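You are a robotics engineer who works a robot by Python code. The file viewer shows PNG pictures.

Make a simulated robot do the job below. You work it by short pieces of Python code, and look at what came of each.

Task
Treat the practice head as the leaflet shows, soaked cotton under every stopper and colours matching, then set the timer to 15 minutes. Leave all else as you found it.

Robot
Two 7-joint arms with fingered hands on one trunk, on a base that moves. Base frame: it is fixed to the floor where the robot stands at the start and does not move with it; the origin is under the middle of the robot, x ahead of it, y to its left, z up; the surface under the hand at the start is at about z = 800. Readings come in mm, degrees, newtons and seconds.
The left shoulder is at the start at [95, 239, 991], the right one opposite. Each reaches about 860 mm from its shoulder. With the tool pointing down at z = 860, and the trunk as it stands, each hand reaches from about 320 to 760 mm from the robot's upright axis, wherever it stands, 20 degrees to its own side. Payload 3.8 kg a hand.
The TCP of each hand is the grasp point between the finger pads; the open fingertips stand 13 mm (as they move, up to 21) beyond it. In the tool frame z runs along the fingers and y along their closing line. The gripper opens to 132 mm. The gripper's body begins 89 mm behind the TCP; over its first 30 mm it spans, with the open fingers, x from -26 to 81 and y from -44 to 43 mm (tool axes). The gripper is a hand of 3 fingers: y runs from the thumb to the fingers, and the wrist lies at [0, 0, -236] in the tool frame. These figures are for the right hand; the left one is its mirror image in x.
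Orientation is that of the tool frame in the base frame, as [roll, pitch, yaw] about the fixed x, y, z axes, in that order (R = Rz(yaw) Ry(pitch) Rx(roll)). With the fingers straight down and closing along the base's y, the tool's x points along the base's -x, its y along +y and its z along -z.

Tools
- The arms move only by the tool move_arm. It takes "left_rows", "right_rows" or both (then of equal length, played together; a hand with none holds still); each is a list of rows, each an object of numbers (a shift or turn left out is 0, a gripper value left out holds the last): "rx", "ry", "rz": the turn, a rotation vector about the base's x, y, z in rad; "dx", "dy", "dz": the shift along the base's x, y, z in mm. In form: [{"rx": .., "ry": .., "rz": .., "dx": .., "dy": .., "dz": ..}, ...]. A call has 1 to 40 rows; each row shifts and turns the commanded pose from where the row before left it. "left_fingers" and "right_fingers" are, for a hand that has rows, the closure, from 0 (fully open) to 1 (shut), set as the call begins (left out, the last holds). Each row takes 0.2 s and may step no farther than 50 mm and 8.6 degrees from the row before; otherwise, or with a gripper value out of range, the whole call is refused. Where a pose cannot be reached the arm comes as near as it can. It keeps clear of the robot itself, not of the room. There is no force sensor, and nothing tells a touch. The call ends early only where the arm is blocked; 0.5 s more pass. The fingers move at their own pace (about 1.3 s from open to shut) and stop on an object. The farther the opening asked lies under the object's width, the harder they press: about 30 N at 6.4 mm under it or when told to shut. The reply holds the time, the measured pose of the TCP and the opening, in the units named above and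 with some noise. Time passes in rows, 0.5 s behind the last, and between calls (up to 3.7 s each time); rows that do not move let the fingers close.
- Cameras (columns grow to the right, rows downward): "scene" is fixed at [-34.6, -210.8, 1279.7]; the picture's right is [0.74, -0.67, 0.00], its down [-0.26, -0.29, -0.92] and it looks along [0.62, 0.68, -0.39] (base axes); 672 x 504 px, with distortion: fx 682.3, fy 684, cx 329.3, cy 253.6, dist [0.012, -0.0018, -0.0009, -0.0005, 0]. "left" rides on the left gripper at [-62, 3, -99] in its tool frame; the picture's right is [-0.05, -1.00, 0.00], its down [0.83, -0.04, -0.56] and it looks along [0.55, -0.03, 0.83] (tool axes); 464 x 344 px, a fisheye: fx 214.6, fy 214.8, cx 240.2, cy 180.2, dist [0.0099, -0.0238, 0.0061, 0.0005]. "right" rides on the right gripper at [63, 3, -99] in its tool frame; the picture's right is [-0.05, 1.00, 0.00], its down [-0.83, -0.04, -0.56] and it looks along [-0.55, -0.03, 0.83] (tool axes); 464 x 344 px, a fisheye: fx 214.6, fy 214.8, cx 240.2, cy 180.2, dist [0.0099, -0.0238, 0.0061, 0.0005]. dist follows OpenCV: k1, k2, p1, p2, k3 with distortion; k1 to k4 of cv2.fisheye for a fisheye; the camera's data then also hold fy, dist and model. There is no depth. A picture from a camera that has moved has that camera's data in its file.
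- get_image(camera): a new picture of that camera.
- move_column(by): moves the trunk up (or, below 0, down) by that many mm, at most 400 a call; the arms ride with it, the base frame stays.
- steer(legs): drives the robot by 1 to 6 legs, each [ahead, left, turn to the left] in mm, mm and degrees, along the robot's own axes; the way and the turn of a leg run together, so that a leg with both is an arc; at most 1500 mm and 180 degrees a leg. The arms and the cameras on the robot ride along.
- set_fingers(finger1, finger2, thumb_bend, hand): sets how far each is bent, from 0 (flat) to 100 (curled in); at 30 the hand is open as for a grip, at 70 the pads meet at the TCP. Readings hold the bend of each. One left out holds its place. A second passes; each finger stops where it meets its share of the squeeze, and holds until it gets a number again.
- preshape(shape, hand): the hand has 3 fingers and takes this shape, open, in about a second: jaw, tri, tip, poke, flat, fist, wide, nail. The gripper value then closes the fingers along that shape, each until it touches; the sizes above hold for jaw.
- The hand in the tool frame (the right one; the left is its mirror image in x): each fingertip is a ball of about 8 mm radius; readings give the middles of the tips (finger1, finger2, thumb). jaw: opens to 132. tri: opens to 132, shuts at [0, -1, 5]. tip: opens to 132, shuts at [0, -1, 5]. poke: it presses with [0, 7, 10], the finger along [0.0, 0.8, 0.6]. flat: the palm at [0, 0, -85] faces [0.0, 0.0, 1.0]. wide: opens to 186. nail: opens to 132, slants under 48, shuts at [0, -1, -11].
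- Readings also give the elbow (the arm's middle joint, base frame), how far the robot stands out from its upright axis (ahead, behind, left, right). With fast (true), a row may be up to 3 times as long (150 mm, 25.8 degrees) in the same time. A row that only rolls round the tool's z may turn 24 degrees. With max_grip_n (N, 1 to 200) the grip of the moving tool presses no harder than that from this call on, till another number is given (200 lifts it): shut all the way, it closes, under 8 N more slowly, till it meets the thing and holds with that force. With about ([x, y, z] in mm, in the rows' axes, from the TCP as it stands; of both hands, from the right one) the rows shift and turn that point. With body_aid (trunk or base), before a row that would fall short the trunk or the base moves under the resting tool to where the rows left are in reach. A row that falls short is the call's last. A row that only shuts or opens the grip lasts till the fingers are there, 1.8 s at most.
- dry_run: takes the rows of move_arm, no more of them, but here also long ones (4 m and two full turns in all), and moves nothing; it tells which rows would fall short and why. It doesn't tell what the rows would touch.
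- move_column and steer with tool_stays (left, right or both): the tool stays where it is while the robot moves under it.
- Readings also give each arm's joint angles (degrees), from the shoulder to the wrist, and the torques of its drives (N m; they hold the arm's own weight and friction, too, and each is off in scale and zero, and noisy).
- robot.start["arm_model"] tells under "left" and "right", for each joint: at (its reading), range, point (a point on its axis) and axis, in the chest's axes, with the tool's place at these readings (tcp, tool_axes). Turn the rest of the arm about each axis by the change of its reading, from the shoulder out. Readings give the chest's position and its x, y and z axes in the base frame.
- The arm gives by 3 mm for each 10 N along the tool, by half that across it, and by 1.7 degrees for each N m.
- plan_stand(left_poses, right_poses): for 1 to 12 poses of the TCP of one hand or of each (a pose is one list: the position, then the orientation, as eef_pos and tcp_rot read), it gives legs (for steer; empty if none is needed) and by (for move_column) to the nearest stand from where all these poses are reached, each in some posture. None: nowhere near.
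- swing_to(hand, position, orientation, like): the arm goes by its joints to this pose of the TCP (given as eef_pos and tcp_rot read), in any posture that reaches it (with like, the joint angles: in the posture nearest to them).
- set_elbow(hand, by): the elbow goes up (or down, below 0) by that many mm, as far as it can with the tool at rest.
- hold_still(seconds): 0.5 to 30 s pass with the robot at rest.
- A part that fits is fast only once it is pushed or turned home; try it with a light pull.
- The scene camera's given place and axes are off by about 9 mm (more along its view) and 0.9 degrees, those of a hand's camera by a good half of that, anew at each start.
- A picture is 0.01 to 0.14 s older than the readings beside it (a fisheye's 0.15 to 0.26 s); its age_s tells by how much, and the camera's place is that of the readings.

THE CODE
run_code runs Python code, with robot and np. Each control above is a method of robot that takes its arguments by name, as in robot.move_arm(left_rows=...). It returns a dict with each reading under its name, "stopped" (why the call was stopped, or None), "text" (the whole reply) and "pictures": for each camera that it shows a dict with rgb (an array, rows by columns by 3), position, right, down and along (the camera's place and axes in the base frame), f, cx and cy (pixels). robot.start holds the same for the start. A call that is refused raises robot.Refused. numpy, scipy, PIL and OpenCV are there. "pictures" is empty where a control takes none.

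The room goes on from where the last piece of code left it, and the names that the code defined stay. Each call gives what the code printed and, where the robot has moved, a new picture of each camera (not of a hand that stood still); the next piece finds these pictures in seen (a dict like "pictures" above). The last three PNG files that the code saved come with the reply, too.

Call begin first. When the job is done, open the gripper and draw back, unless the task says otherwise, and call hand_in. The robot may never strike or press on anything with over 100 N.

Request:
begin()

```text
The code runs in /workdir/runs/start0.
clock: 0.0
left_eef_pos: [338.4, 374.8, 964.3]
left_tcp_rot: [180.0, 0.1, 180.0]
left_gripper_width: 131.8
left_shape: jaw
left_bend: [30.0, 30.0, 30.0]
left_fingertips: [[-12.6, 73.3, 5.0], [11.5, 73.6, 5.4], [-0.4, -74.4, 4.0]]
left_joint angles: [69.0, 140.8, -23.9, 122.8, -44.9, 84.5, -66.2]
left_joint torques: [3.78, 7.38, 4.37, -4.25, -0.03, 0.06, -0.08]
left_elbow: [58.5, 477.5, 1208.6]
right_eef_pos: [437.3, 35.7, 925.9]
right_tcp_rot: [-179.9, 0.2, -180.0]
right_gripper_width: 131.9
right_shape: jaw
right_bend: [30.0, 30.0, 30.0]
right_fingertips: [[12.2, 73.9, 5.4], [-11.7, 74.6, 4.5], [0.3, -75.4, 4.4]]
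right_joint angles: [122.4, 31.4, -50.1, 96.5, 95.5, -115.2, 3.6]
right_joint torques: [11.67, 5.43, 6.88, -1.78, 0.07, 0.1, 0.13]
right_elbow: [424.1, -233.7, 1033.1]
trunk travel left (down, up): [-300.0, 182.0]
robot x, y, heading: [-0.9, -2.5, -0.1]
stands out: [500.0, 289.0, 555.0, 310.0]
chest position: [55.3, 0.2, 1002.2]
chest axes: [[0.8433, 0.0, -0.5375], [0.0, 1.0, 0.0], [0.5375, 0.0, 0.8433]]
at 0 s; pictures: scene, right, left
```

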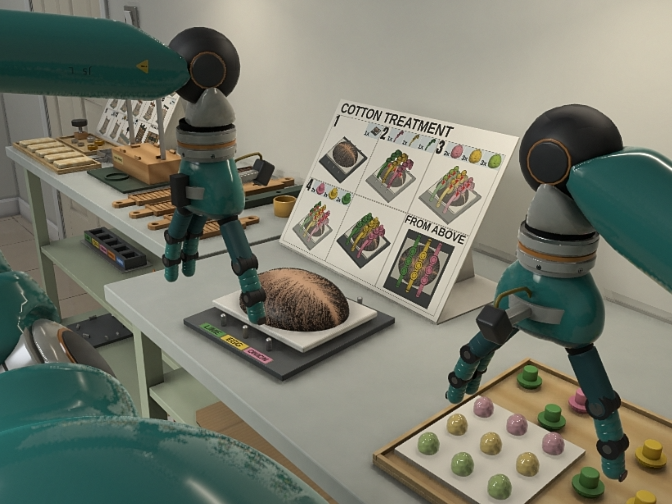

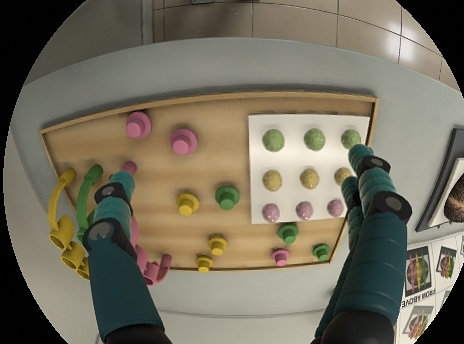

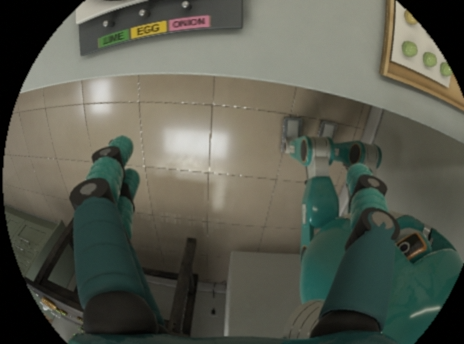

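```python
from PIL import Image
import cv2, json
print(robot.start.keys())
P=robot.start['pictures']
for k,v in P.items():
    print(k,{a:(b if a!='rgb' else b.shape) for a,b in v.items()})
def crop(rgb,box,s,name):
    im=Image.fromarray(np.asarray(rgb).astype(np.uint8)).crop(box)
    im=im.resize((int(im.width*s),int(im.height*s)),Image.BICUBIC); im.save(name)
crop(P['scene']['rgb'],(270,90,530,330),4.5,'a.png')
crop(P['scene']['rgb'],(170,250,410,390),4.5,'b.png')
crop(P['right']['rgb'],(0,60,464,344),2.8,'c.png')
print(json.dumps(robot.start['arm_model'],default=str))
```

```text
dict_keys(['stopped', 'text', 'clock', 'left_eef_pos', 'left_tcp_rot', 'left_gripper_width', 'left_shape', 'left_bend', 'left_fingertips', 'left_joint angles', 'left_joint torques', 'left_elbow', 'right_eef_pos', 'right_tcp_rot', 'right_gripper_width', 'right_shape', 'right_bend', 'right_fingertips', 'right_joint angles', 'right_joint torques', 'right_elbow', 'trunk travel left (down, up)', 'robot x, y, heading', 'stands out', 'chest position', 'chest axes', 'pictures', 'arm_model'])
scene {'position': array([ -34.6, -210.8, 1279.7]), 'right': array([ 0.739 , -0.6737,  0.    ]), 'down': array([-0.2643, -0.2899, -0.9198]), 'along': array([ 0.6197,  0.6797, -0.3923]), 'f': 682.3, 'cx': 329.3, 'cy': 253.6, 'fy': 684.0, 'dist': array([ 0.012 , -0.0018, -0.0009, -0.0005,  0.    ]), 'model': 'radial', 'age_s': 0.069, 'rgb': (504, 672, 3)}
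right {'position': array([ 375.8,   39.9, 1024.4]), 'right': array([5.190e-02, 9.986e-01, 2.000e-04]), 'down': array([ 0.8301, -0.0431,  0.5559]), 'along': array([ 0.5553, -0.0287, -0.8312]), 'f': 214.6, 'cx': 240.2, 'cy': 180.2, 'fy': 214.8, 'dist': array([ 0.0099, -0.0238,  0.0061,  0.0005]), 'model': 'fisheye', 'age_s': 0.259, 'rgb': (344, 464, 3)}
left {'position': array([ 402.4,  378.6, 1063.7]), 'right': array([ 5.300e-02, -9.985e-01,  5.000e-04]), 'down': array([-0.8301, -0.0438,  0.556 ]), 'along': array([-0.5551, -0.0299, -0.8312]), 'f': 214.6, 'cx': 240.2, 'cy': 180.2, 'fy': 214.8, 'dist': array([ 0.0099, -0.0238,  0.0061,  0.0005]), 'model': 'fisheye', 'age_s': 0.213, 'rgb': (344, 464, 3)}
{"left": {"at": [69.01, 140.82, -23.87, 122.83, -44.86, 84.45, -66.2], "range": [[-66.0, 170.0], [-23.0, 147.0], [-147.0, 147.0], [2.0, 144.0], [-164.0, 164.0], [-115.0, 115.0], [-172.0, 172.0]], "point": [[20.0, 173.9, 0.0], [39.0, 239.0, 12.5], [-11.0, 310.3, 54.6], [-108.7, 476.5, 175.6], [-33.2, 456.5, 237.6], [132.8, 375.3, 320.2], [162.3, 375.3, 273.8]], "axis": [[0.0, -0.9553, -0.2955], [0.3582, -0.2759, 0.892], [0.5171, -0.7368, -0.4356], [0.566, 0.6761, -0.4718], [-0.8199, 0.4016, -0.4081], [0.3402, 0.915, 0.217], [-0.5376, -0.0001, 0.8432]], "slides": [false, false, false, false, false, false, false], "tcp": [259.8, 375.3, 120.9], "tool_axes": [[-0.8432, -0.0001, -0.5376], [-0.0001, 1.0, 0.0], [0.5376, 0.0001, -0.8432]]}, "right": {"at": [122.44, 31.41, -50.07, 96.53, 95.54, -115.17, 3.62], "range": [[-66.0, 170.0], [-23.0, 147.0], [-147.0, 147.0], [2.0, 144.0], [-164.0, 164.0], [-115.0, 115.0], [-172.0, 172.0]], "point": [[20.0, -173.9, 0.0], [37.2, -233.7, 29.9], [116.3, -241.5, 85.0], [295.5, -233.1, 225.2], [292.5, -146.4, 274.4], [236.4, 36.4, 340.6], [266.1,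 36.4, 294.2]], "axis": [[0.0, -0.9553, 0.2955], [0.5364, -0.2494, -0.8063], [0.8181, -0.0809, 0.5694], [-0.5444, -0.4282, 0.7213], [-0.2772, 0.9034, 0.3271], [0.8406, 0.0632, 0.538], [0.5391, -0.0003, -0.8423]], "slides": [false, false, false, false, false, false, false], "tcp": [363.8, 36.3, 141.5], "tool_axes": [[-0.8423, 0.0, -0.5391], [0.0002, 1.0, -0.0003], [0.5391, -0.0003, -0.8423]]}}
at 0 s; pictures: a.png, b.png, c.png
```

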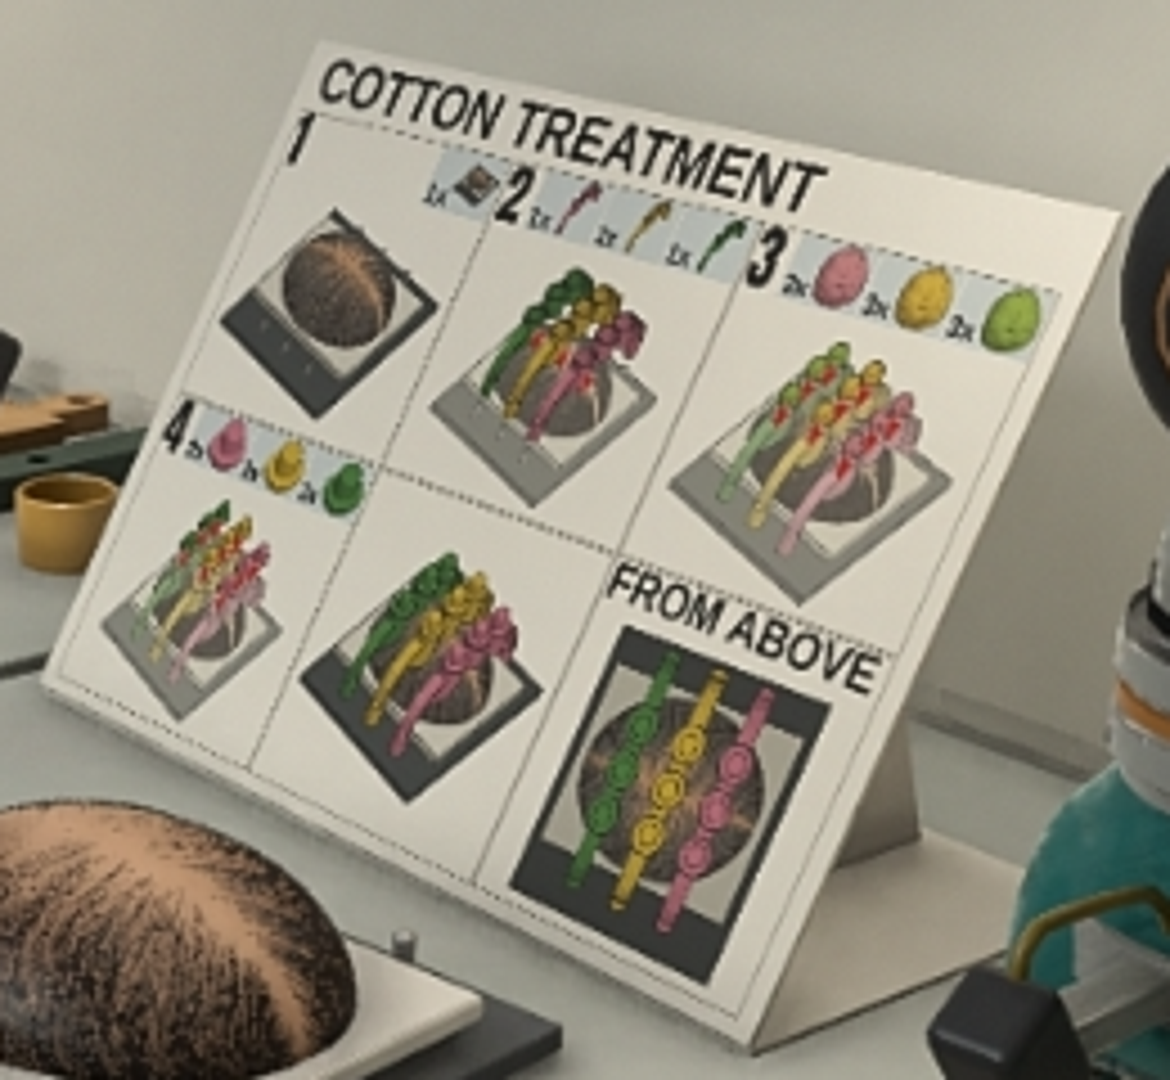

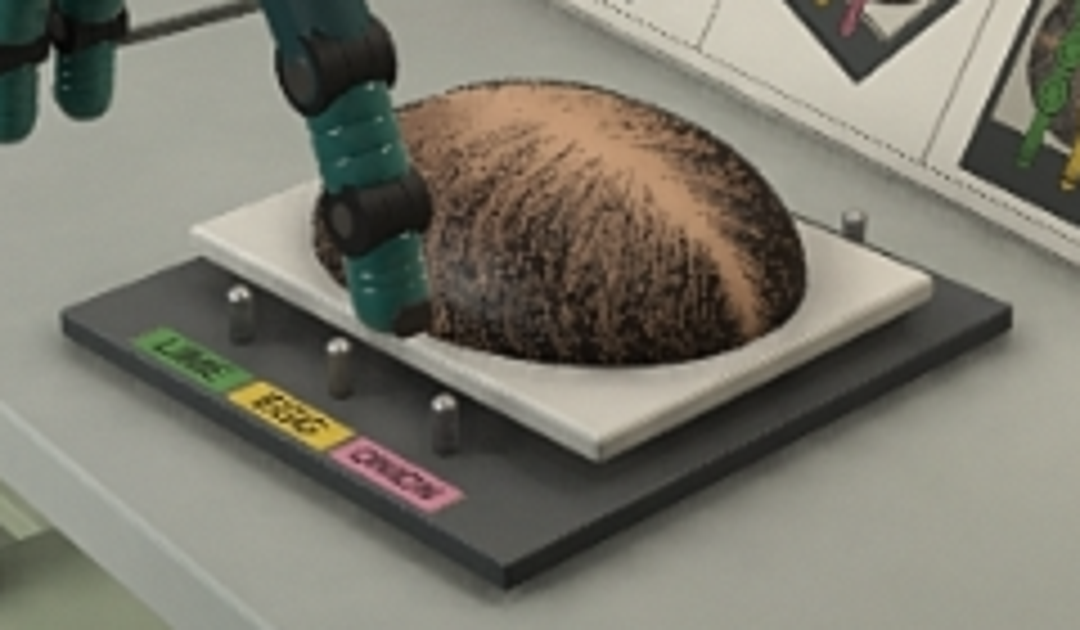

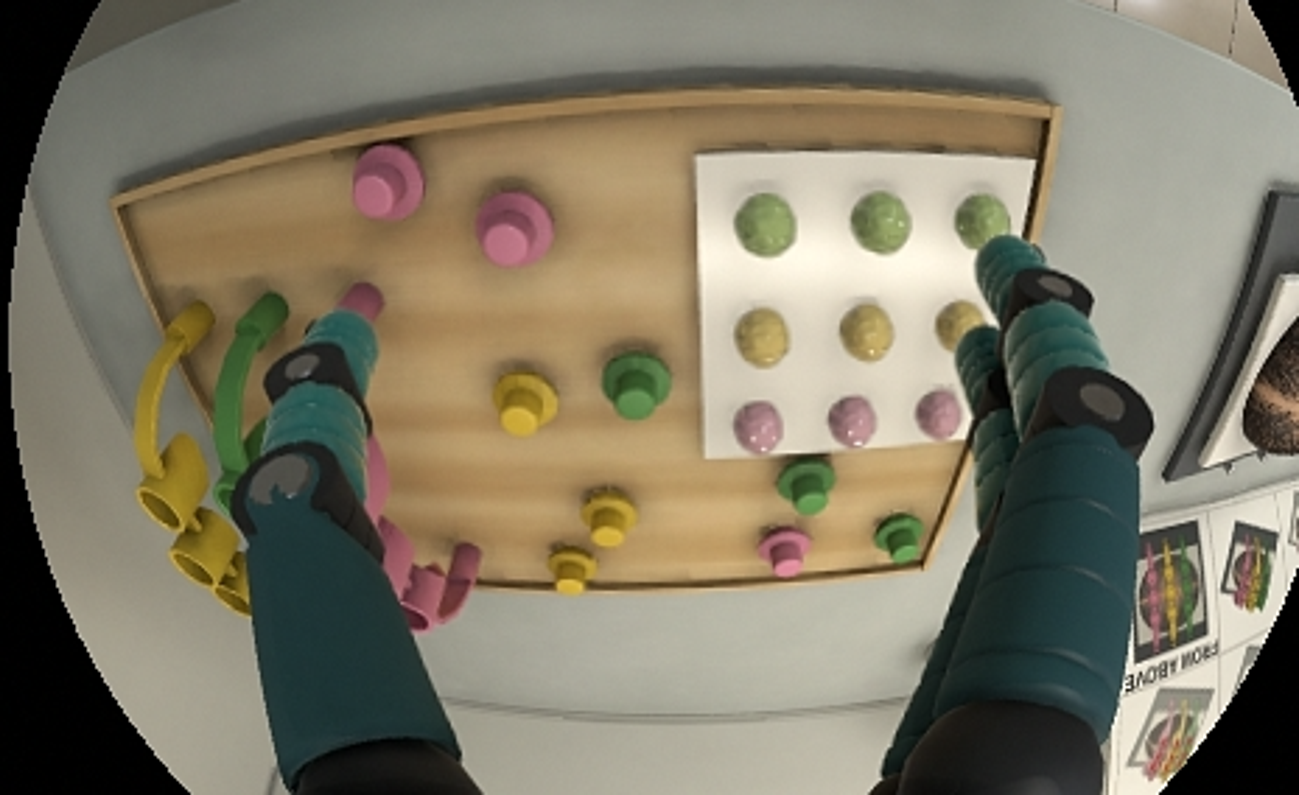

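```python
import time, pickle
from scipy.spatial.transform import Rotation as Rot
from scipy.optimize import least_squares
np.set_printoptions(precision=2,suppress=True,linewidth=160)
def camR(c): 
    M=np.array([c['right'],c['down'],c['along']]).T
    u,s,vt=np.linalg.svd(M); return u@vt
def proj(c,X):
    X=np.atleast_2d(np.array(X,float)); p=(X-c['position'])@camR(c)
    d=c['dist']
    if c['model']=='fisheye':
        r=np.hypot(p[:,0],p[:,1])+1e-12; th=np.arctan2(r,p[:,2])
        td=th*(1+d[0]*th**2+d[1]*th**4+d[2]*th**6+d[3]*th**8)
        x=p[:,0]/r*td; y=p[:,1]/r*td
    else:
        a=p[:,0]/p[:,2]; b=p[:,1]/p[:,2]; r2=a*a+b*b
        k=1+d[0]*r2+d[1]*r2*r2+d[4]*r2**3
        x=a*k+2*d[2]*a*b+d[3]*(r2+2*a*a); y=b*k+d[2]*(r2+2*b*b)+2*d[3]*a*b
    return np.stack([x*c['f']+c['cx'],y*c['fy']+c['cy']],1)
def ray(c,uv):
    uv=np.atleast_2d(np.array(uv,float)); x=(uv[:,0]-c['cx'])/c['f']; y=(uv[:,1]-c['cy'])/c['fy']; d=c['dist']
    if c['model']=='fisheye':
        td=np.hypot(x,y)+1e-12; th=td.copy()
        for i in range(20): th=td/(1+d[0]*th**2+d[1]*th**4+d[2]*th**6+d[3]*th**8)
        p=np.stack([np.sin(th)*x/td,np.sin(th)*y/td,np.cos(th)],1)
    else:
        a=x.copy(); b=y.copy()
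        for i in range(10):
            r2=a*a+b*b; k=1+d[0]*r2+d[1]*r2*r2
            a=(x-2*d[2]*a*b-d[3]*(r2+2*a*a))/k; b=(y-d[2]*(r2+2*b*b)-2*d[3]*a*b)/k
        p=np.stack([a,b,np.ones_like(a)],1); p/=np.linalg.norm(p,axis=1)[:,None]
    return p@camR(c).T
def onz(c,uv,z):
    r=ray(c,uv); t=(z-c['position'][2])/r[:,2]; return c['position']+r*t[:,None]
def tri(obs):
    A=np.zeros((3,3)); b=np.zeros(3)
    for c,uv in obs:
        r=ray(c,uv)[0]; M=np.eye(3)-np.outer(r,r); A+=M; b+=M@c['position']
    X=np.linalg.solve(A,b)
    return X,[np.round(proj(c,X)[0]-uv,1).tolist() for c,uv in obs]
S=P['scene']
print('base corners',onz(S,[[183.6,319.5],[282.5,376.5],[395,318]],808))
print('pegs',onz(S,[[223.5,325.5],[245.5,338],[269,350]],808))
print('table',onz(S,[[104,286],[335,500]],800))
print('leaflet',onz(S,[[279,243],[437,323]],800))
R0=P['right']
print('tray',onz(R0,[[41,132],[377,97],[330,262]],812))
print('cotton',onz(R0,[[273,140],[314,139],[350,139],[272,181],[270,212],[335,207]],812))
print('stop',onz(R0,[[139,125],[184,141],[188,202],[227,196],[218,243],[204,262],[288,232],[281,256],[321,251]],810))
print('band feet',onz(R0,[[69,173],[96,171],[130,167],[167,257]],803))
```

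```text
base corners [[393.6  569.52 808.  ]
 [406.62 359.25 808.  ]
 [621.33 367.88 808.  ]]
pegs [[425.91 516.23 808.  ]
 [428.3  466.88 808.  ]
 [432.78 420.37 808.  ]]
table [[365.51 766.5  800.  ]
 [317.32 166.93 800.  ]]
leaflet [[687.79 720.38 800.  ]
 [666.23 326.49 800.  ]]
tray [[ 418.38 -252.7   812.  ]
 [ 413.99  191.06  812.  ]
 [ 709.88  190.63  812.  ]]
cotton [[467.57  70.53 812.  ]
 [467.24 116.89 812.  ]
 [466.99 162.58 812.  ]
 [520.82  70.69 812.  ]
 [570.97  69.84 812.  ]
 [569.86 163.41 812.  ]]
stop [[439.06 -76.65 810.  ]
 [463.84 -26.77 810.  ]
 [550.01 -38.19 810.  ]
 [542.2   14.53 810.  ]
 [634.44  -8.06 810.  ]
 [687.29 -39.57 810.  ]
 [615.76  99.09 810.  ]
 [676.44  93.41 810.  ]
 [673.08 164.28 810.  ]]
band feet [[ 496.43 -232.87  803.  ]
 [ 497.34 -171.64  803.  ]
 [ 495.56 -110.22  803.  ]
 [ 685.17 -110.05  803.  ]]
at 0 s; pictures: none, as the robot has not moved
```

```python
ST=dict(robot.start)
PICS=[]
def upd(r):
    global ST
    for k,v in r.items():
        if k!='pictures': ST[k]=v
    if r.get('stopped'): print('STOPPED',r['stopped'])
    return r
def pos(h): return np.array(ST[h+'_eef_pos'],float)
def rotm(h): return Rot.from_euler('xyz',ST[h+'_tcp_rot'],degrees=True).as_matrix()
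RD=np.diag([-1.,1,-1])
def Rz(a): return Rot.from_euler('z',a,degrees=True).as_matrix()
def Ry(a): return Rot.from_euler('y',a,degrees=True).as_matrix()
def Rx(a): return Rot.from_euler('x',a,degrees=True).as_matrix()
def eul(R): return Rot.from_matrix(R).as_euler('xyz',degrees=True).tolist()
def mkrows(p0,R0,p1,R1,step=40,astep=7,nmin=1):
    d=np.array(p1,float)-p0; rv=Rot.from_matrix(R1@R0.T).as_rotvec()
    n=max(nmin,int(np.ceil(np.linalg.norm(d)/step)),int(np.ceil(np.degrees(np.linalg.norm(rv))/astep)))
    return [dict(dx=d[0]/n,dy=d[1]/n,dz=d[2]/n,rx=rv[0]/n,ry=rv[1]/n,rz=rv[2]/n) for i in range(n)]
def show(h):
    print(h,'pos',pos(h),'rot',np.array(ST[h+'_tcp_rot']),'w',ST[h+'_gripper_width'],'q',np.array(ST[h+'_joint angles']),'t',ST['clock'])
def go(h,p=None,R=None,step=40,astep=7,f=None,quiet=False,**kw):
    p=pos(h) if p is None else np.array(p,float)
    R=rotm(h) if R is None else R
    rows=mkrows(pos(h),rotm(h),p,R,step,astep)
    while rows:
        a={h+'_rows':rows[:40]}; rows=rows[40:]
        if f is not None: a[h+'_fingers']=f
        r=upd(robot.move_arm(**a,**kw))
        if r.get('stopped'): break
    if not quiet: show(h)
    return r
def dry(h,p,R):
    rows=mkrows(pos(h),rotm(h),p,R,100,20)
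    r=robot.dry_run(**{h+'_rows':rows}); print(r['text'])
def snap(cam):
    r=robot.get_image(camera=cam); c=r['pictures'][cam]
    if cam!='scene': c['tcp']=pos(cam); c['R']=rotm(cam)
    c['cam']=cam; PICS.append(c); return c
r=go('right',[480,-50,1060],RD)
print(r['text'])
r=go('left',[400,375,1080],RD)
```

```text
right pos [ 480.5  -48.3 1060.1] rot [179.8  -0.1 179.9] w 131.9 q [ 148.3   49.7  -71.2   82.4  117.7 -110.4  -17.7] t 1.5
clock: 1.5
left_eef_pos: [338.4, 374.8, 964.2]
left_tcp_rot: [180.0, 0.1, 180.0]
left_gripper_width: 131.8
left_shape: jaw
left_bend: [30.0, 30.0, 30.0]
left_fingertips: [[-12.6, 73.3, 5.0], [11.5, 73.6, 5.4], [-0.4, -74.4, 4.0]]
left_joint angles: [68.9, 140.6, -24.0, 123.0, -45.1, 84.3, -66.0]
left_joint torques: [3.67, 7.07, 4.45, -4.1, -0.06, -0.01, -0.04]
left_elbow: [58.2, 480.0, 1210.0]
right_eef_pos: [480.5, -48.3, 1060.1]
right_tcp_rot: [179.8, -0.1, 179.9]
right_gripper_width: 131.9
right_shape: jaw
right_bend: [30.0, 30.0, 30.0]
right_fingertips: [[12.2, 73.9, 5.4], [-11.7, 74.6, 4.5], [0.3, -75.4, 4.4]]
right_joint angles: [148.3, 49.7, -71.2, 82.4, 117.7, -110.4, -17.7]
right_joint torques: [10.77, 4.08, 6.67, -3.45, 0.0, 0.04, 0.09]
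right_elbow: [372.8, -299.0, 1180.5]
right joints allow a turn about the tool's z of: [200.0, -150.0]
trunk travel left (down, up): [-300.0, 182.0]
robot x, y, heading: [-0.9, -2.5, -0.1]
stands out: [526.0, 289.0, 555.0, 371.0]
chest position: [55.2, 0.0, 1003.7]
chest axes: [[0.8441, 0.0, -0.5361], [0.0, 1.0, 0.0], [0.5361, 0.0, 0.8441]]
left pos [ 399.9  376.3 1079.7] rot [180.   0. 180.] w 131.8 q [ 41.5 139.2  10.1  91.9 -41.6 103.1 -69.7] t 2.8
at 3 s; pictures: scene, right, left
```

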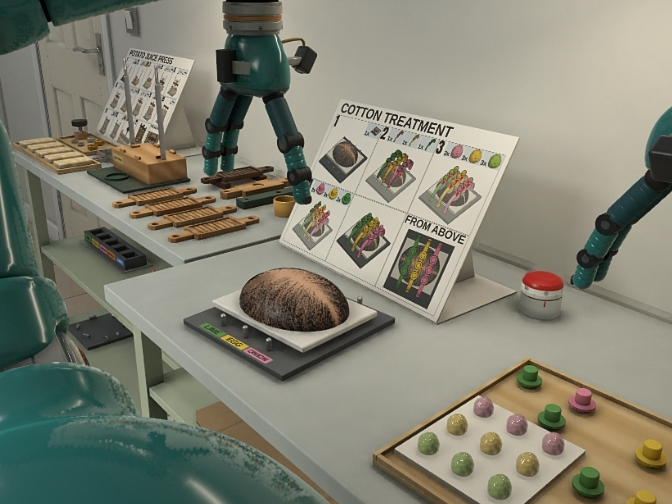

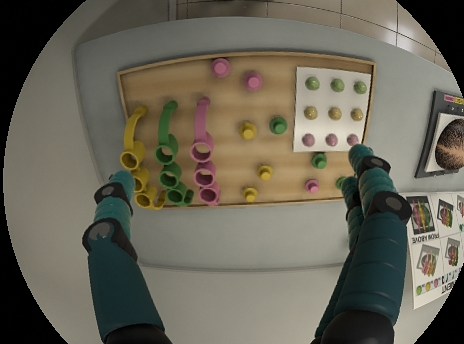

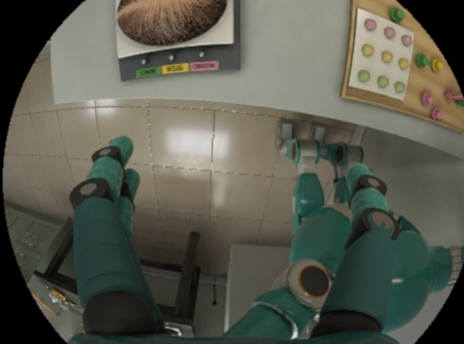

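```python
S=seen['scene']; c1=snap('right')
crop(S['rgb'],(500,255,590,330),10,'a.png')
crop(c1['rgb'],(105,85,245,220),8,'b.png')
print(onz(S,[[540,312]],800))
```

```text
[[806.08 244.63 800.  ]]
at 3 s; pictures: a.png, b.png
```

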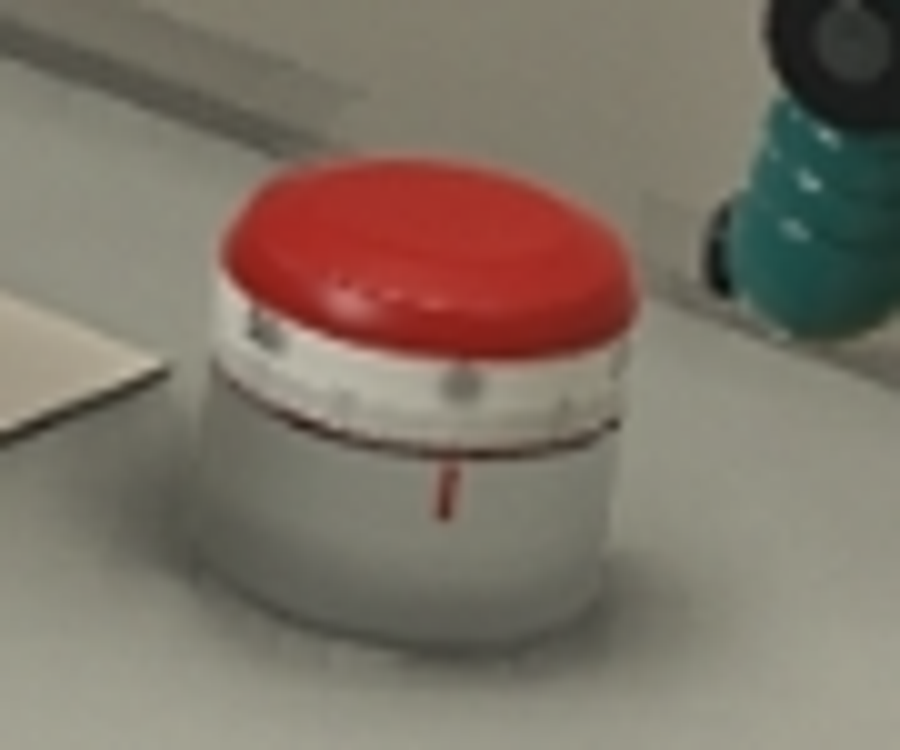

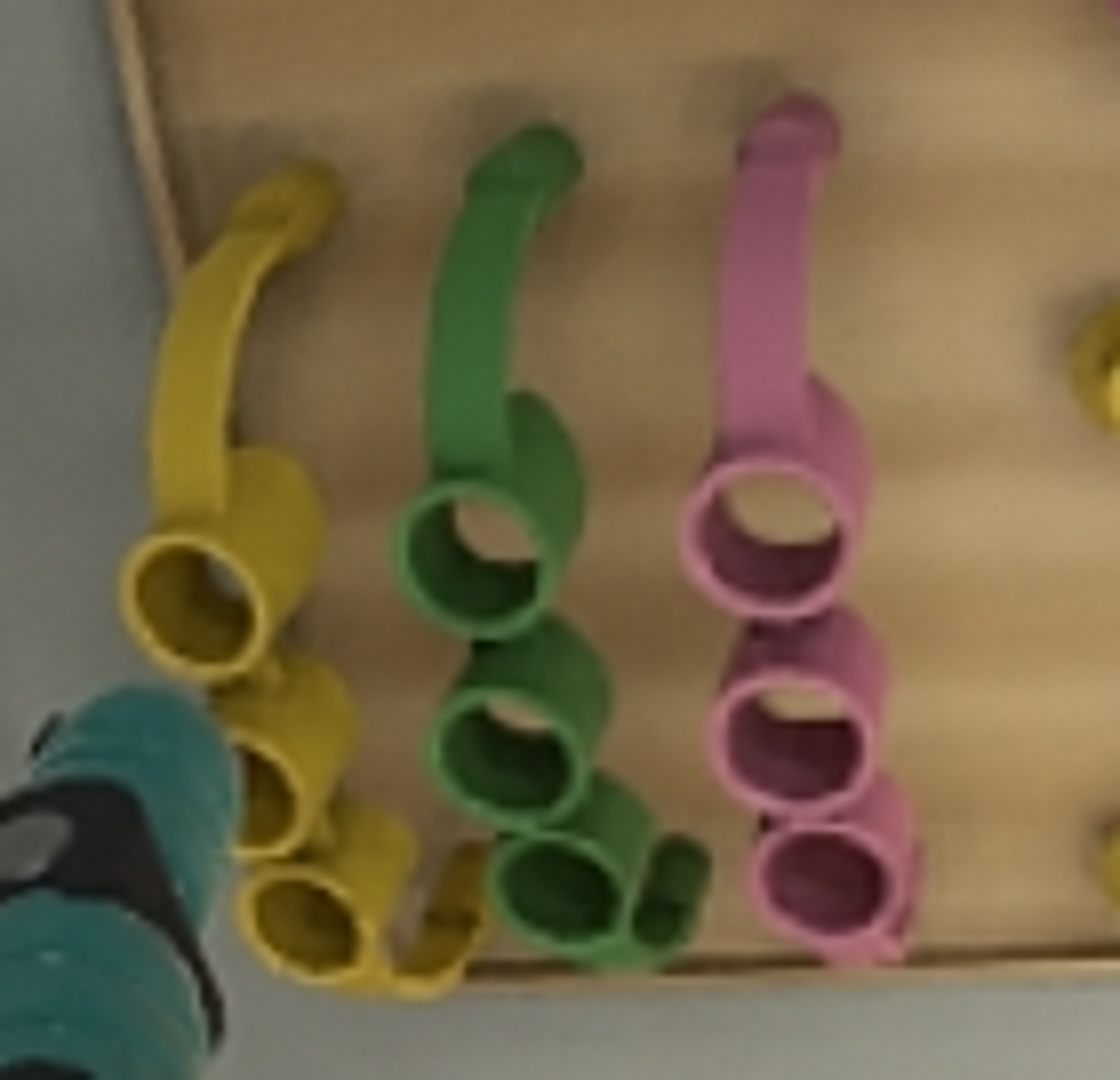

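```python
print(tri([(R0,np.array([61.0,240.0])),(c1,np.array([129.0,160.2]))]))
print(tri([(R0,np.array([70.0,260.0])),(c1,np.array([133.0,184.0]))]))
print(onz(c1,[[105+778/8,85+537/8],[105+795/8,85+742/8],[105+825/8,85+885/8],[105+478/8,85+560/8],[105+508/8,85+757/8],[105+558/8,85+888/8]],905))
r=go('right',[560,-170,1000],RD)
c2=snap('right')
crop(c2['rgb'],(100,20,380,260),4,'a.png')
```

```text
(array([ 554.67, -225.88,  887.98]), [[-0.7, -0.7], [0.6, 0.7]])
(array([ 593.71, -229.55,  895.44]), [[0.0, 0.0], [-0.0, -0.0]])
[[ 541.19 -101.17  905.  ]
 [ 581.98 -103.95  905.  ]
 [ 614.46 -102.96  905.  ]
 [ 541.55 -155.15  905.  ]
 [ 582.38 -159.08  905.  ]
 [ 613.21 -156.33  905.  ]]
STOPPED stopped in row 3 (right hand): the arm was blocked; the commanded pose is now the measured one
right pos [ 492.6  -66.6 1047.9] rot [-179.7   -0.2  180. ] w 131.9 q [ 147.    52.2  -72.6   82.9  116.6 -109.9  -20.7] t 3.7
at 4 s; pictures: scene, right, a.png
```

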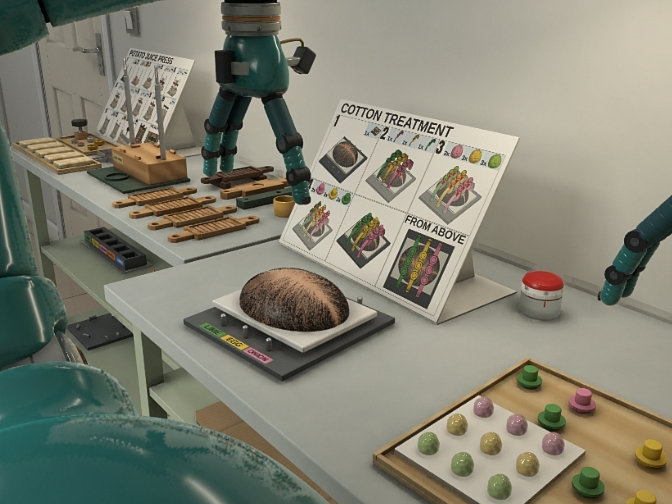

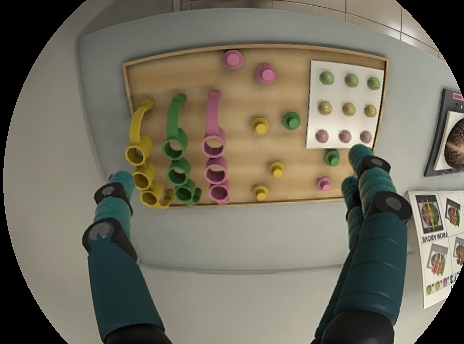

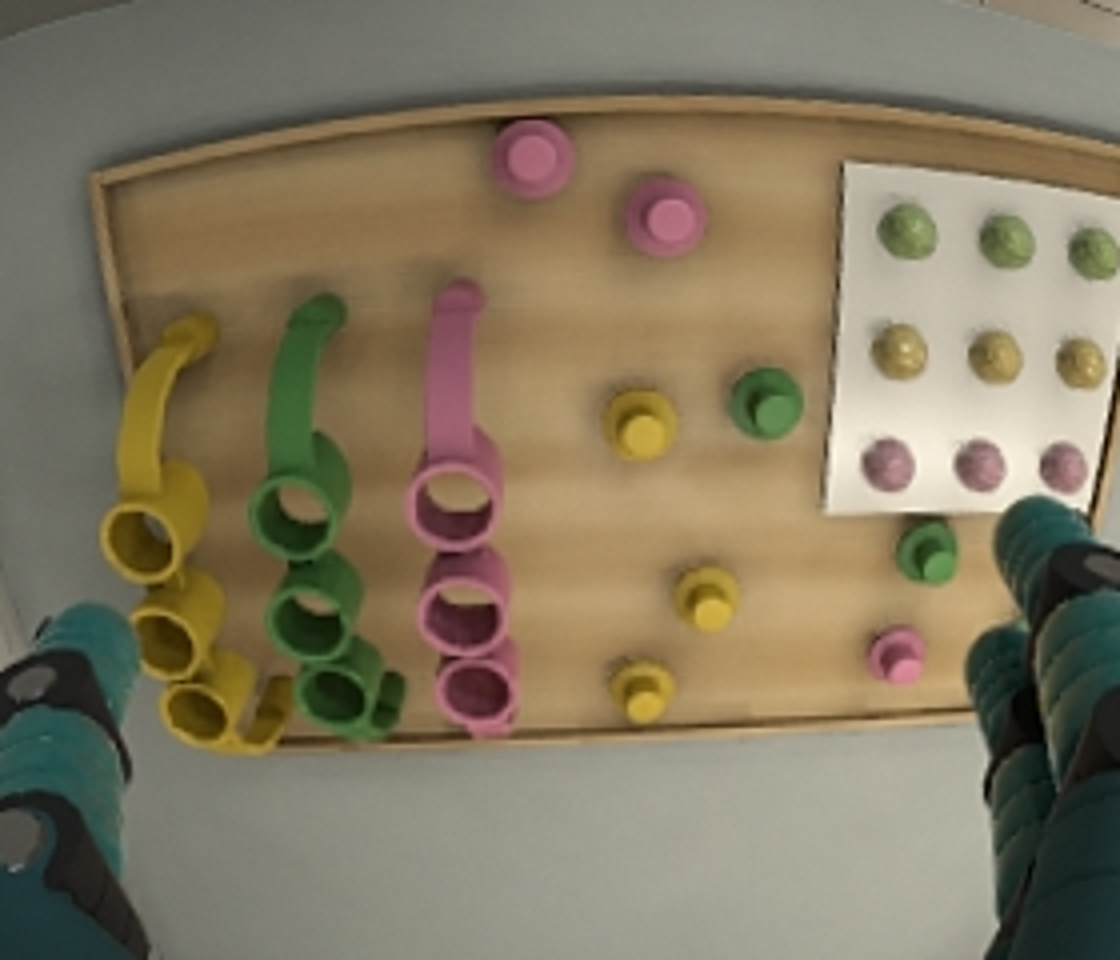

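```python
print(r['text'])
print('table right corners',tri([(c1,np.array([76.,45.])),(c2,np.array([80.,36.]))]), onz(c1,[[76,45],[82,110],[130,258]],800))
L=snap('left')
crop(L['rgb'],(230,60,464,344),4,'a.png')
crop(np.clip(c2['rgb']*1.3,0,255),(0,0,232,344),3.2,'b.png')
```

```text
clock: 3.7
left_eef_pos: [400.7, 376.2, 1079.0]
left_tcp_rot: [-179.9, 0.1, 180.0]
left_gripper_width: 131.8
left_shape: jaw
left_bend: [30.0, 30.0, 30.0]
left_fingertips: [[-12.6, 73.3, 5.0], [11.5, 73.6, 5.4], [-0.4, -74.4, 4.0]]
left_joint angles: [41.5, 139.2, 10.1, 92.1, -41.7, 102.9, -69.7]
left_joint torques: [6.51, 9.1, 4.13, -4.3, -0.07, 0.07, -0.02]
left_elbow: [124.3, 455.2, 1226.8]
right_eef_pos: [492.6, -66.6, 1047.9]
right_tcp_rot: [-179.7, -0.2, 180.0]
right_gripper_width: 131.9
right_shape: jaw
right_bend: [30.0, 30.0, 30.0]
right_fingertips: [[12.2, 73.9, 5.4], [-11.7, 74.6, 4.5], [0.3, -75.4, 4.4]]
right_joint angles: [147.0, 52.2, -72.6, 82.9, 116.6, -109.9, -20.7]
right_joint torques: [10.13, 6.25, 6.57, -3.45, 0.02, 0.07, 0.1]
right_elbow: [370.2, -317.8, 1170.9]
right joints allow a turn about the tool's z of: [200.0, -150.0]
trunk travel left (down, up): [-300.0, 181.0]
robot x, y, heading: [-0.9, -2.5, -0.1]
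stands out: [541.0, 289.0, 534.0, 383.0]
chest position: [55.3, 1.0, 1002.6]
chest axes: [[0.8437, -0.0006, -0.5368], [0.0, 1.0, -0.0012], [0.5368, 0.0011, 0.8437]]
stopped in row 3 (right hand): the arm was blocked; the commanded pose is now the measured one
table right corners (array([ 345.06, -312.04,  846.15]), [[0.7, 0.1], [-0.8, -0.1]]) [[ 333.44 -353.42  800.  ]
 [ 470.31 -370.65  800.  ]
 [ 944.26 -429.76  800.  ]]
at 4 s; pictures: a.png, b.png
```

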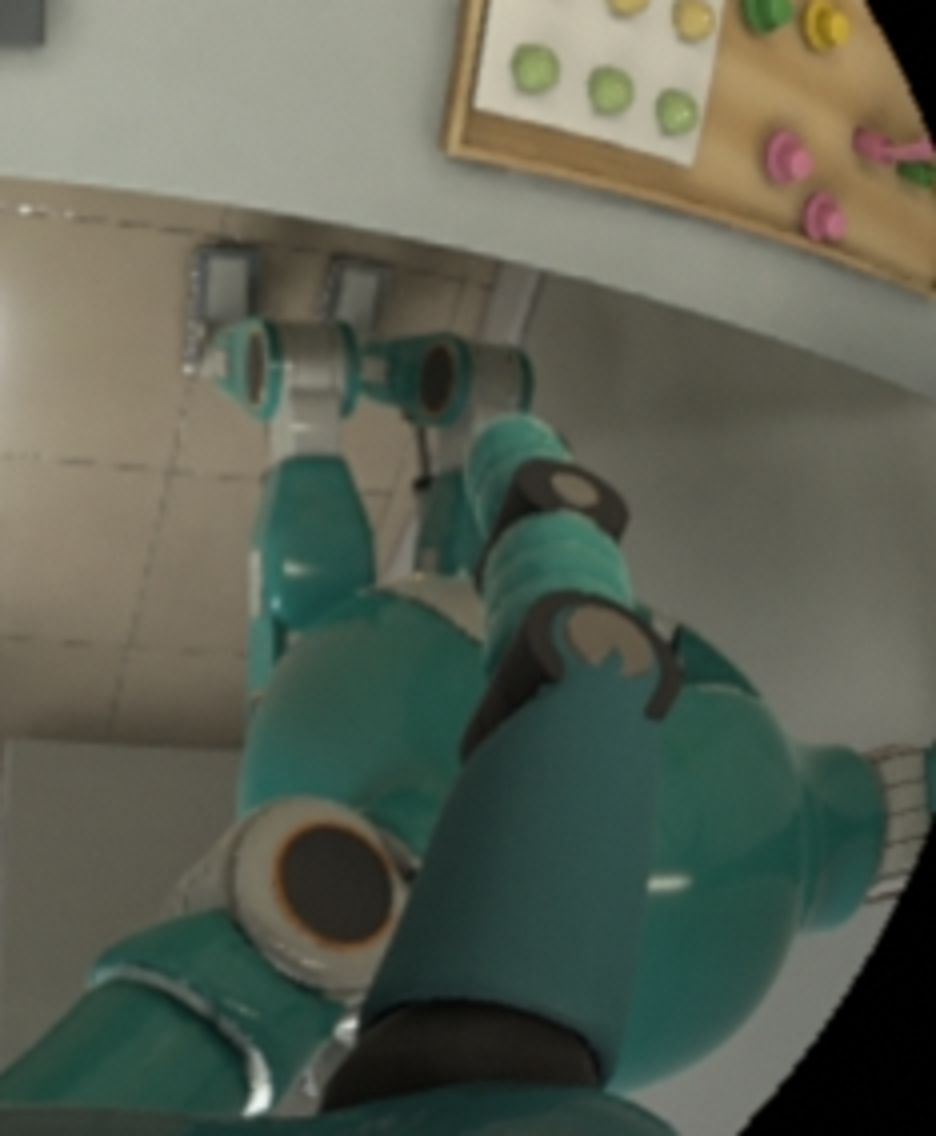

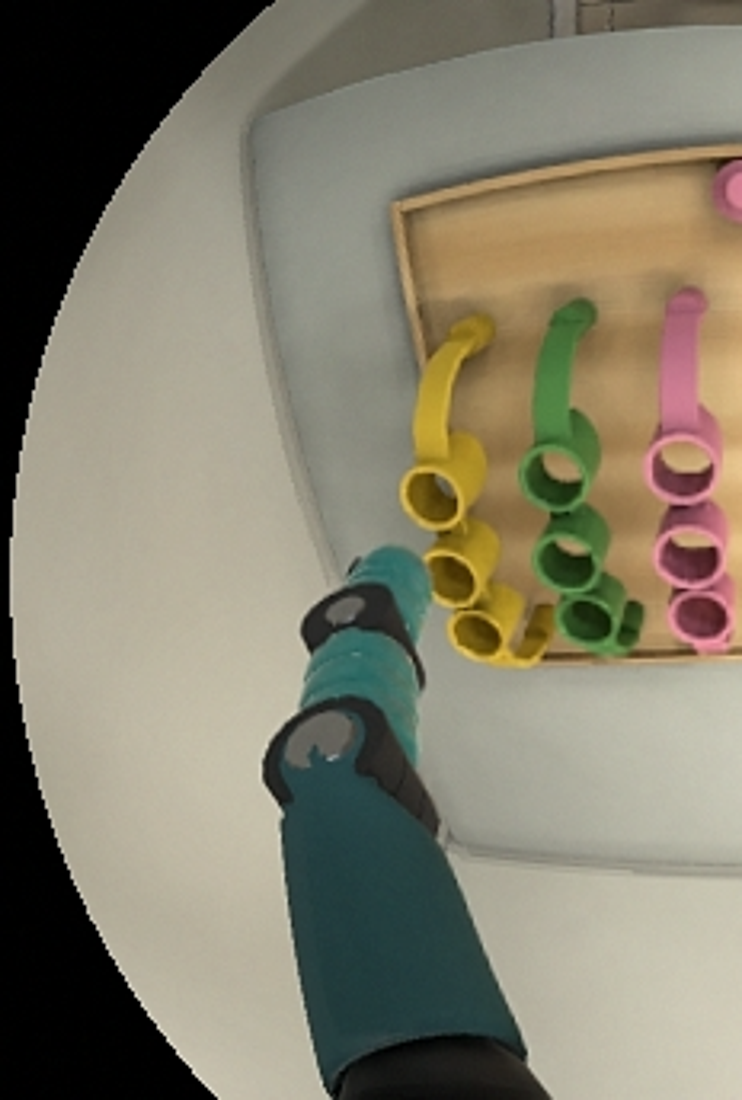

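```python
r=go('right',[470,20,1040],RD); print(ST['right_elbow'],ST['stands out'])
L0=P['left']; L=snap('left')
crop(np.clip(L['rgb']*1.4,0,255),(0,100,464,344),2.6,'a.png')
print('cab corner',tri([(L0,np.array([229.,252.])),(L,np.array([231.,245.]))]))
print('floor',onz(L,[[231,245],[195,235],[213,300],[285,122],[318,124],[75,222],[40,275]],0))
print(onz(L,[[231,245],[231,300]],700))
print('table edge',onz(L,[[55,103],[150,98],[240,103],[340,118],[420,145]],800))
```

```text
right pos [ 472.3   19.5 1039.2] rot [180.   0. 180.] w 131.9 q [ 149.1   40.3  -72.9   78.6  116.8 -106.5  -13.3] t 4.7
[379.7, -249.2, 1177.2] [515.0, 289.0, 533.0, 314.0]
cab corner (array([-735.08,  384.44,  207.96]), [[1.0, 0.3], [-0.9, -0.3]])
floor [[ -995.12   378.22     0.  ]
 [ -890.2    681.53     0.  ]
 [-2178.54   582.5      0.  ]
 [   95.67    99.31     0.  ]
 [  105.03  -104.98     0.  ]
 [ -926.52  1990.05     0.  ]
 [-2995.37  4485.01     0.  ]]
[[-128.24  377.91  700.  ]
 [-596.23  367.51  700.  ]]
table edge [[401.21 801.1  800.  ]
 [384.97 540.84 800.  ]
 [375.69 373.55 800.  ]
 [367.18 178.8  800.  ]
 [341.67 -77.45 800.  ]]
at 5 s; pictures: scene, right, a.png
```

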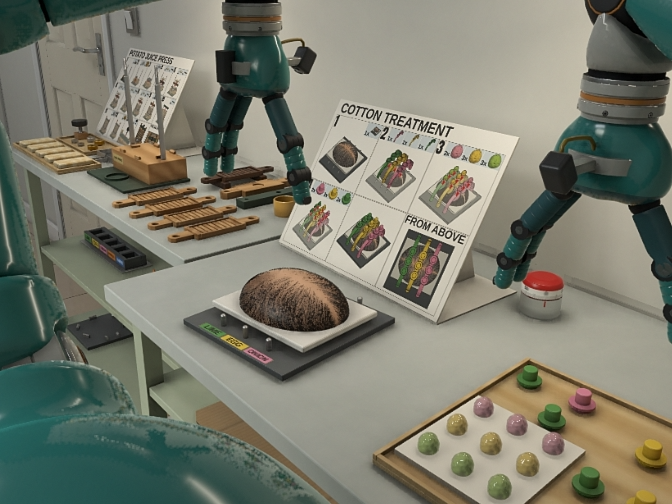

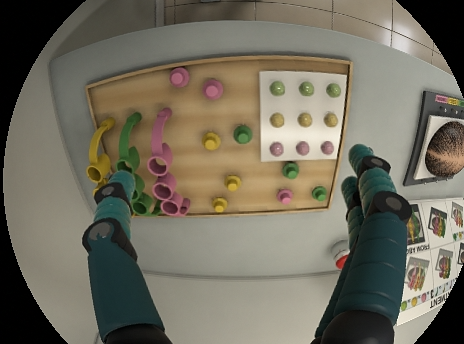

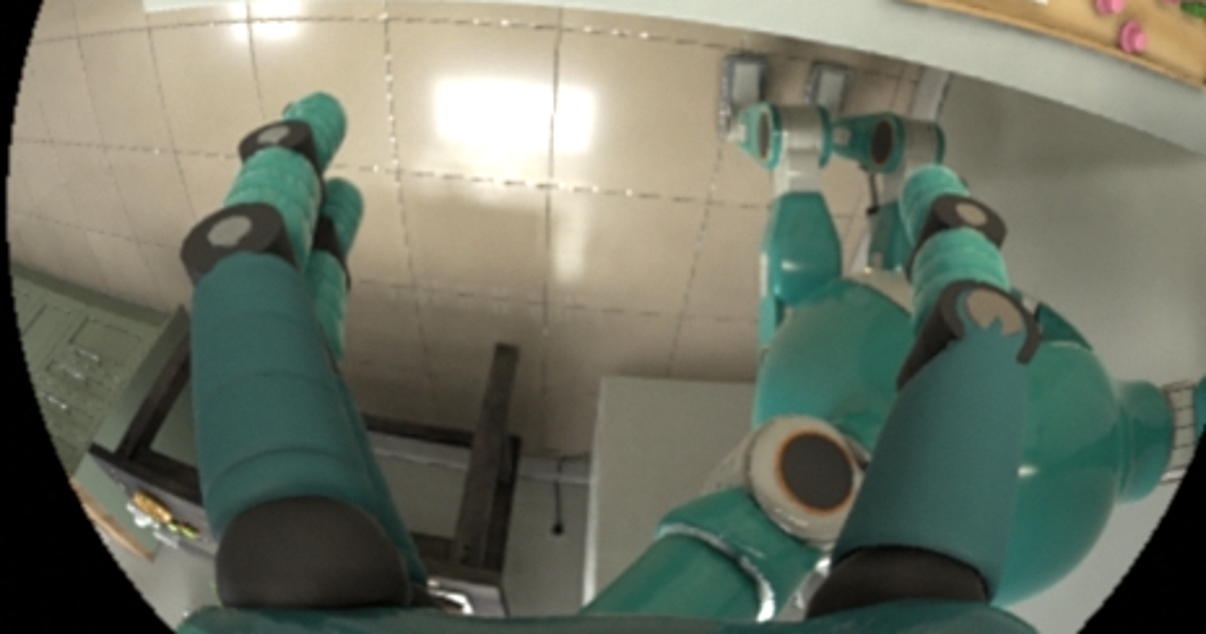

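```python
r=upd(robot.move_column(by=120)); print(r['text'])
r=upd(robot.steer(legs=[[0,300,0]])); print(r['text'])
```

```text
clock: 6.7
left_eef_pos: [402.0, 374.2, 1198.1]
left_tcp_rot: [-180.0, -0.2, 179.9]
left_gripper_width: 131.8
left_shape: jaw
left_bend: [30.0, 30.0, 30.0]
left_fingertips: [[-12.6, 73.3, 5.0], [11.5, 73.6, 5.4], [-0.4, -74.4, 4.0]]
left_joint angles: [15.5, 139.5, 21.3, 85.8, -41.7, 101.3, -72.5]
left_joint torques: [8.62, 7.83, 4.51, -4.53, -0.08, 0.09, 0.01]
left_elbow: [121.9, 445.0, 1359.6]
right_eef_pos: [472.9, 18.8, 1159.3]
right_tcp_rot: [179.6, -0.1, 179.9]
right_gripper_width: 131.9
right_shape: jaw
right_bend: [30.0, 30.0, 30.0]
right_fingertips: [[12.2, 73.9, 5.4], [-11.7, 74.6, 4.5], [0.3, -75.4, 4.4]]
right_joint angles: [129.6, 32.7, -57.5, 71.3, 104.7, -115.1, -16.0]
right_joint torques: [12.06, 7.09, 6.2, -2.49, 0.1, 0.01, 0.14]
right_elbow: [370.3, -230.6, 1262.9]
trunk travel left (down, up): [-420.0, 61.0]
robot x, y, heading: [-0.8, -2.5, -0.1]
stands out: [518.0, 280.0, 520.0, 308.0]
chest position: [26.7, 0.0, 1120.2]
chest axes: [[0.9326, -0.0001, -0.361], [0.0, 1.0, -0.0002], [0.361, 0.0001, 0.9326]]
clock: 10.0
left_eef_pos: [400.5, 669.8, 1199.0]
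left_tcp_rot: [-180.0, 0.0, 179.8]
left_gripper_width: 131.8
left_shape: jaw
left_bend: [30.0, 30.0, 30.0]
left_fingertips: [[-12.6, 73.3, 5.0], [11.5, 73.6, 5.4], [-0.4, -74.4, 4.0]]
left_joint angles: [15.6, 139.5, 21.3, 85.8, -41.8, 101.3, -72.4]
left_joint torques: [8.24, 8.37, 4.24, -4.21, -0.09, 0.08, -0.01]
left_elbow: [125.6, 738.9, 1353.9]
right_eef_pos: [472.1, 313.8, 1160.2]
right_tcp_rot: [179.6, 0.1, 179.8]
right_gripper_width: 131.9
right_shape: jaw
right_bend: [30.0, 30.0, 30.0]
right_fingertips: [[12.2, 73.9, 5.4], [-11.7, 74.6, 4.5], [0.3, -75.4, 4.4]]
right_joint angles: [129.7, 32.8, -57.5, 71.3, 104.7, -115.1, -16.0]
right_joint torques: [11.52, 6.62, 6.22, -2.09, 0.05, 0.14, 0.13]
right_elbow: [370.3, 67.3, 1261.6]
trunk travel left (down, up): [-418.0, 63.0]
robot x, y, heading: [2.7, 294.9, -0.3]
stands out: [516.0, 280.0, 519.0, 309.0]
chest position: [26.7, 295.7, 1119.9]
chest axes: [[0.9328, -0.0013, -0.3603], [0.0017, 1.0, 0.0007], [0.3603, -0.0012, 0.9328]]
at 10 s; pictures: scene, right, left
```

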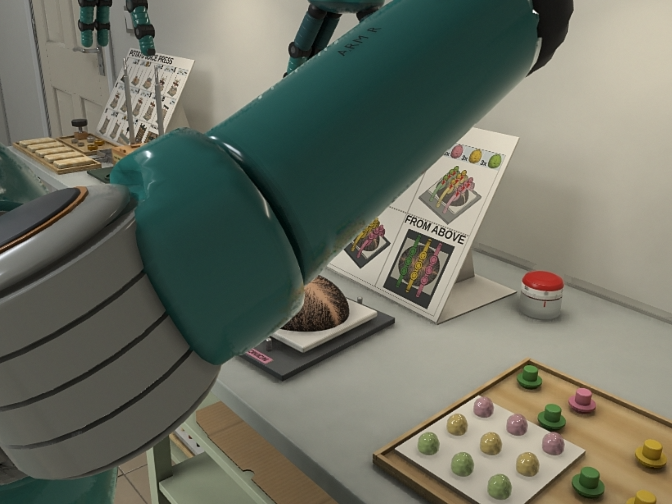

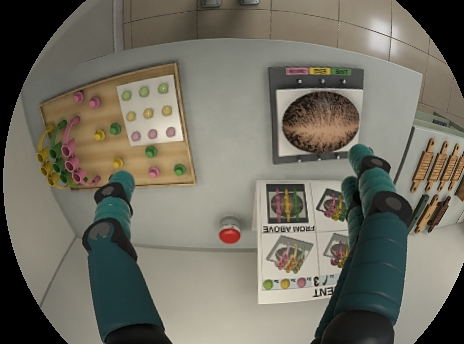

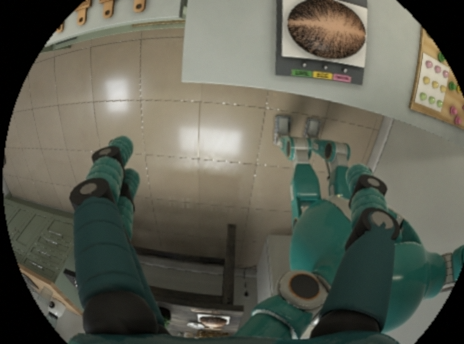

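```python
c3=snap('right')
Rt=Ry(-20)@RD
print(Rt[:,2])
dry('right',[600,480,1030],Rt)
for p in ([590,-232,890],[515,516,900],[690,-40,825],[806,245,850],[440,-76,825]):
    print(p); dry('right',p,RD)
```

```text
[ 0.34  0.   -0.94]
every row is in reach
right fingertips at the last pose, as now bent (base frame): [[590.0, 555.0, 1022.0], [612.0, 555.0, 1030.0], [601.0, 406.0, 1027.0]]
[590, -232, 890]
every row is in reach
right fingertips at the last pose, as now bent (base frame): [[577.0, -157.0, 885.0], [601.0, -157.0, 885.0], [589.0, -306.0, 887.0]]
[515, 516, 900]
right hand would fall short: row 4 (row 4: the arm is stretched; short by 20.0 mm and 0.0 degrees; the last pose is in reach with the trunk moved by -50.0 mm; with body_aid the robot looks for a place from which the rows are in reach)
right fingertips at the last pose, as now bent (base frame): [[502.0, 591.0, 895.0], [526.0, 591.0, 895.0], [514.0, 442.0, 896.0]]
[690, -40, 825]
right hand would fall short: row 6 (row 6: the arm is stretched; short by 10.0 mm and 0.0 degrees; the last pose is in reach with the trunk moved by -50.0 mm; with body_aid the robot looks for a place from which the rows are in reach)
right fingertips at the last pose, as now bent (base frame): [[677.0, 35.0, 820.0], [701.0, 35.0, 820.0], [689.0, -114.0, 821.0]]
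[806, 245, 850]
right hand would fall short: row 3, 4, 5 (row 3: the arm is stretched; short by 31.0 mm and 0.0 degrees; no clear posture reaches the last pose from here; it does with the base 200.0 mm ahead and 0.0 to the left; with body_aid the robot looks for a place from which the rows are in reach)
right fingertips at the last pose, as now bent (base frame): [[793.0, 320.0, 846.0], [817.0, 320.0, 846.0], [805.0, 171.0, 847.0]]
[440, -76, 825]
every row is in reach
right fingertips at the last pose, as now bent (base frame): [[427.0, -1.0, 820.0], [451.0, -1.0, 820.0], [439.0, -150.0, 821.0]]
at 10 s; pictures: scene
```

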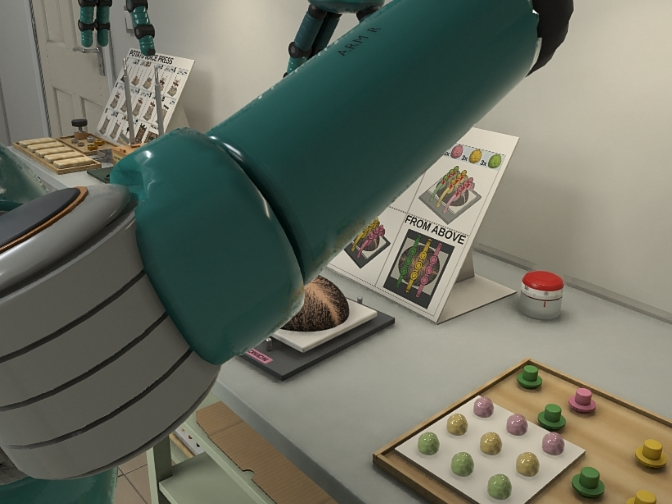

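```python
r=upd(robot.steer(legs=[[90,15,0]])); print(ST['robot x, y, heading'],ST['stands out'])
r=go('right',[590,480,1050],Rt)
c4=snap('right')
im=np.rot90(c4['rgb'],2)
crop(im,(60,0,400,260),3.6,'a.png')
```

```text
[89.9, 310.8, -0.1] [515.0, 280.0, 520.0, 308.0]
right pos [ 592.4  479.6 1049.4] rot [-179.8   19.8  180. ] w 131.9 q [135.4  14.2 -78.5  67.   92.4 -89.7  -8. ] t 13.2
at 13 s; pictures: scene, right, left, a.png
```

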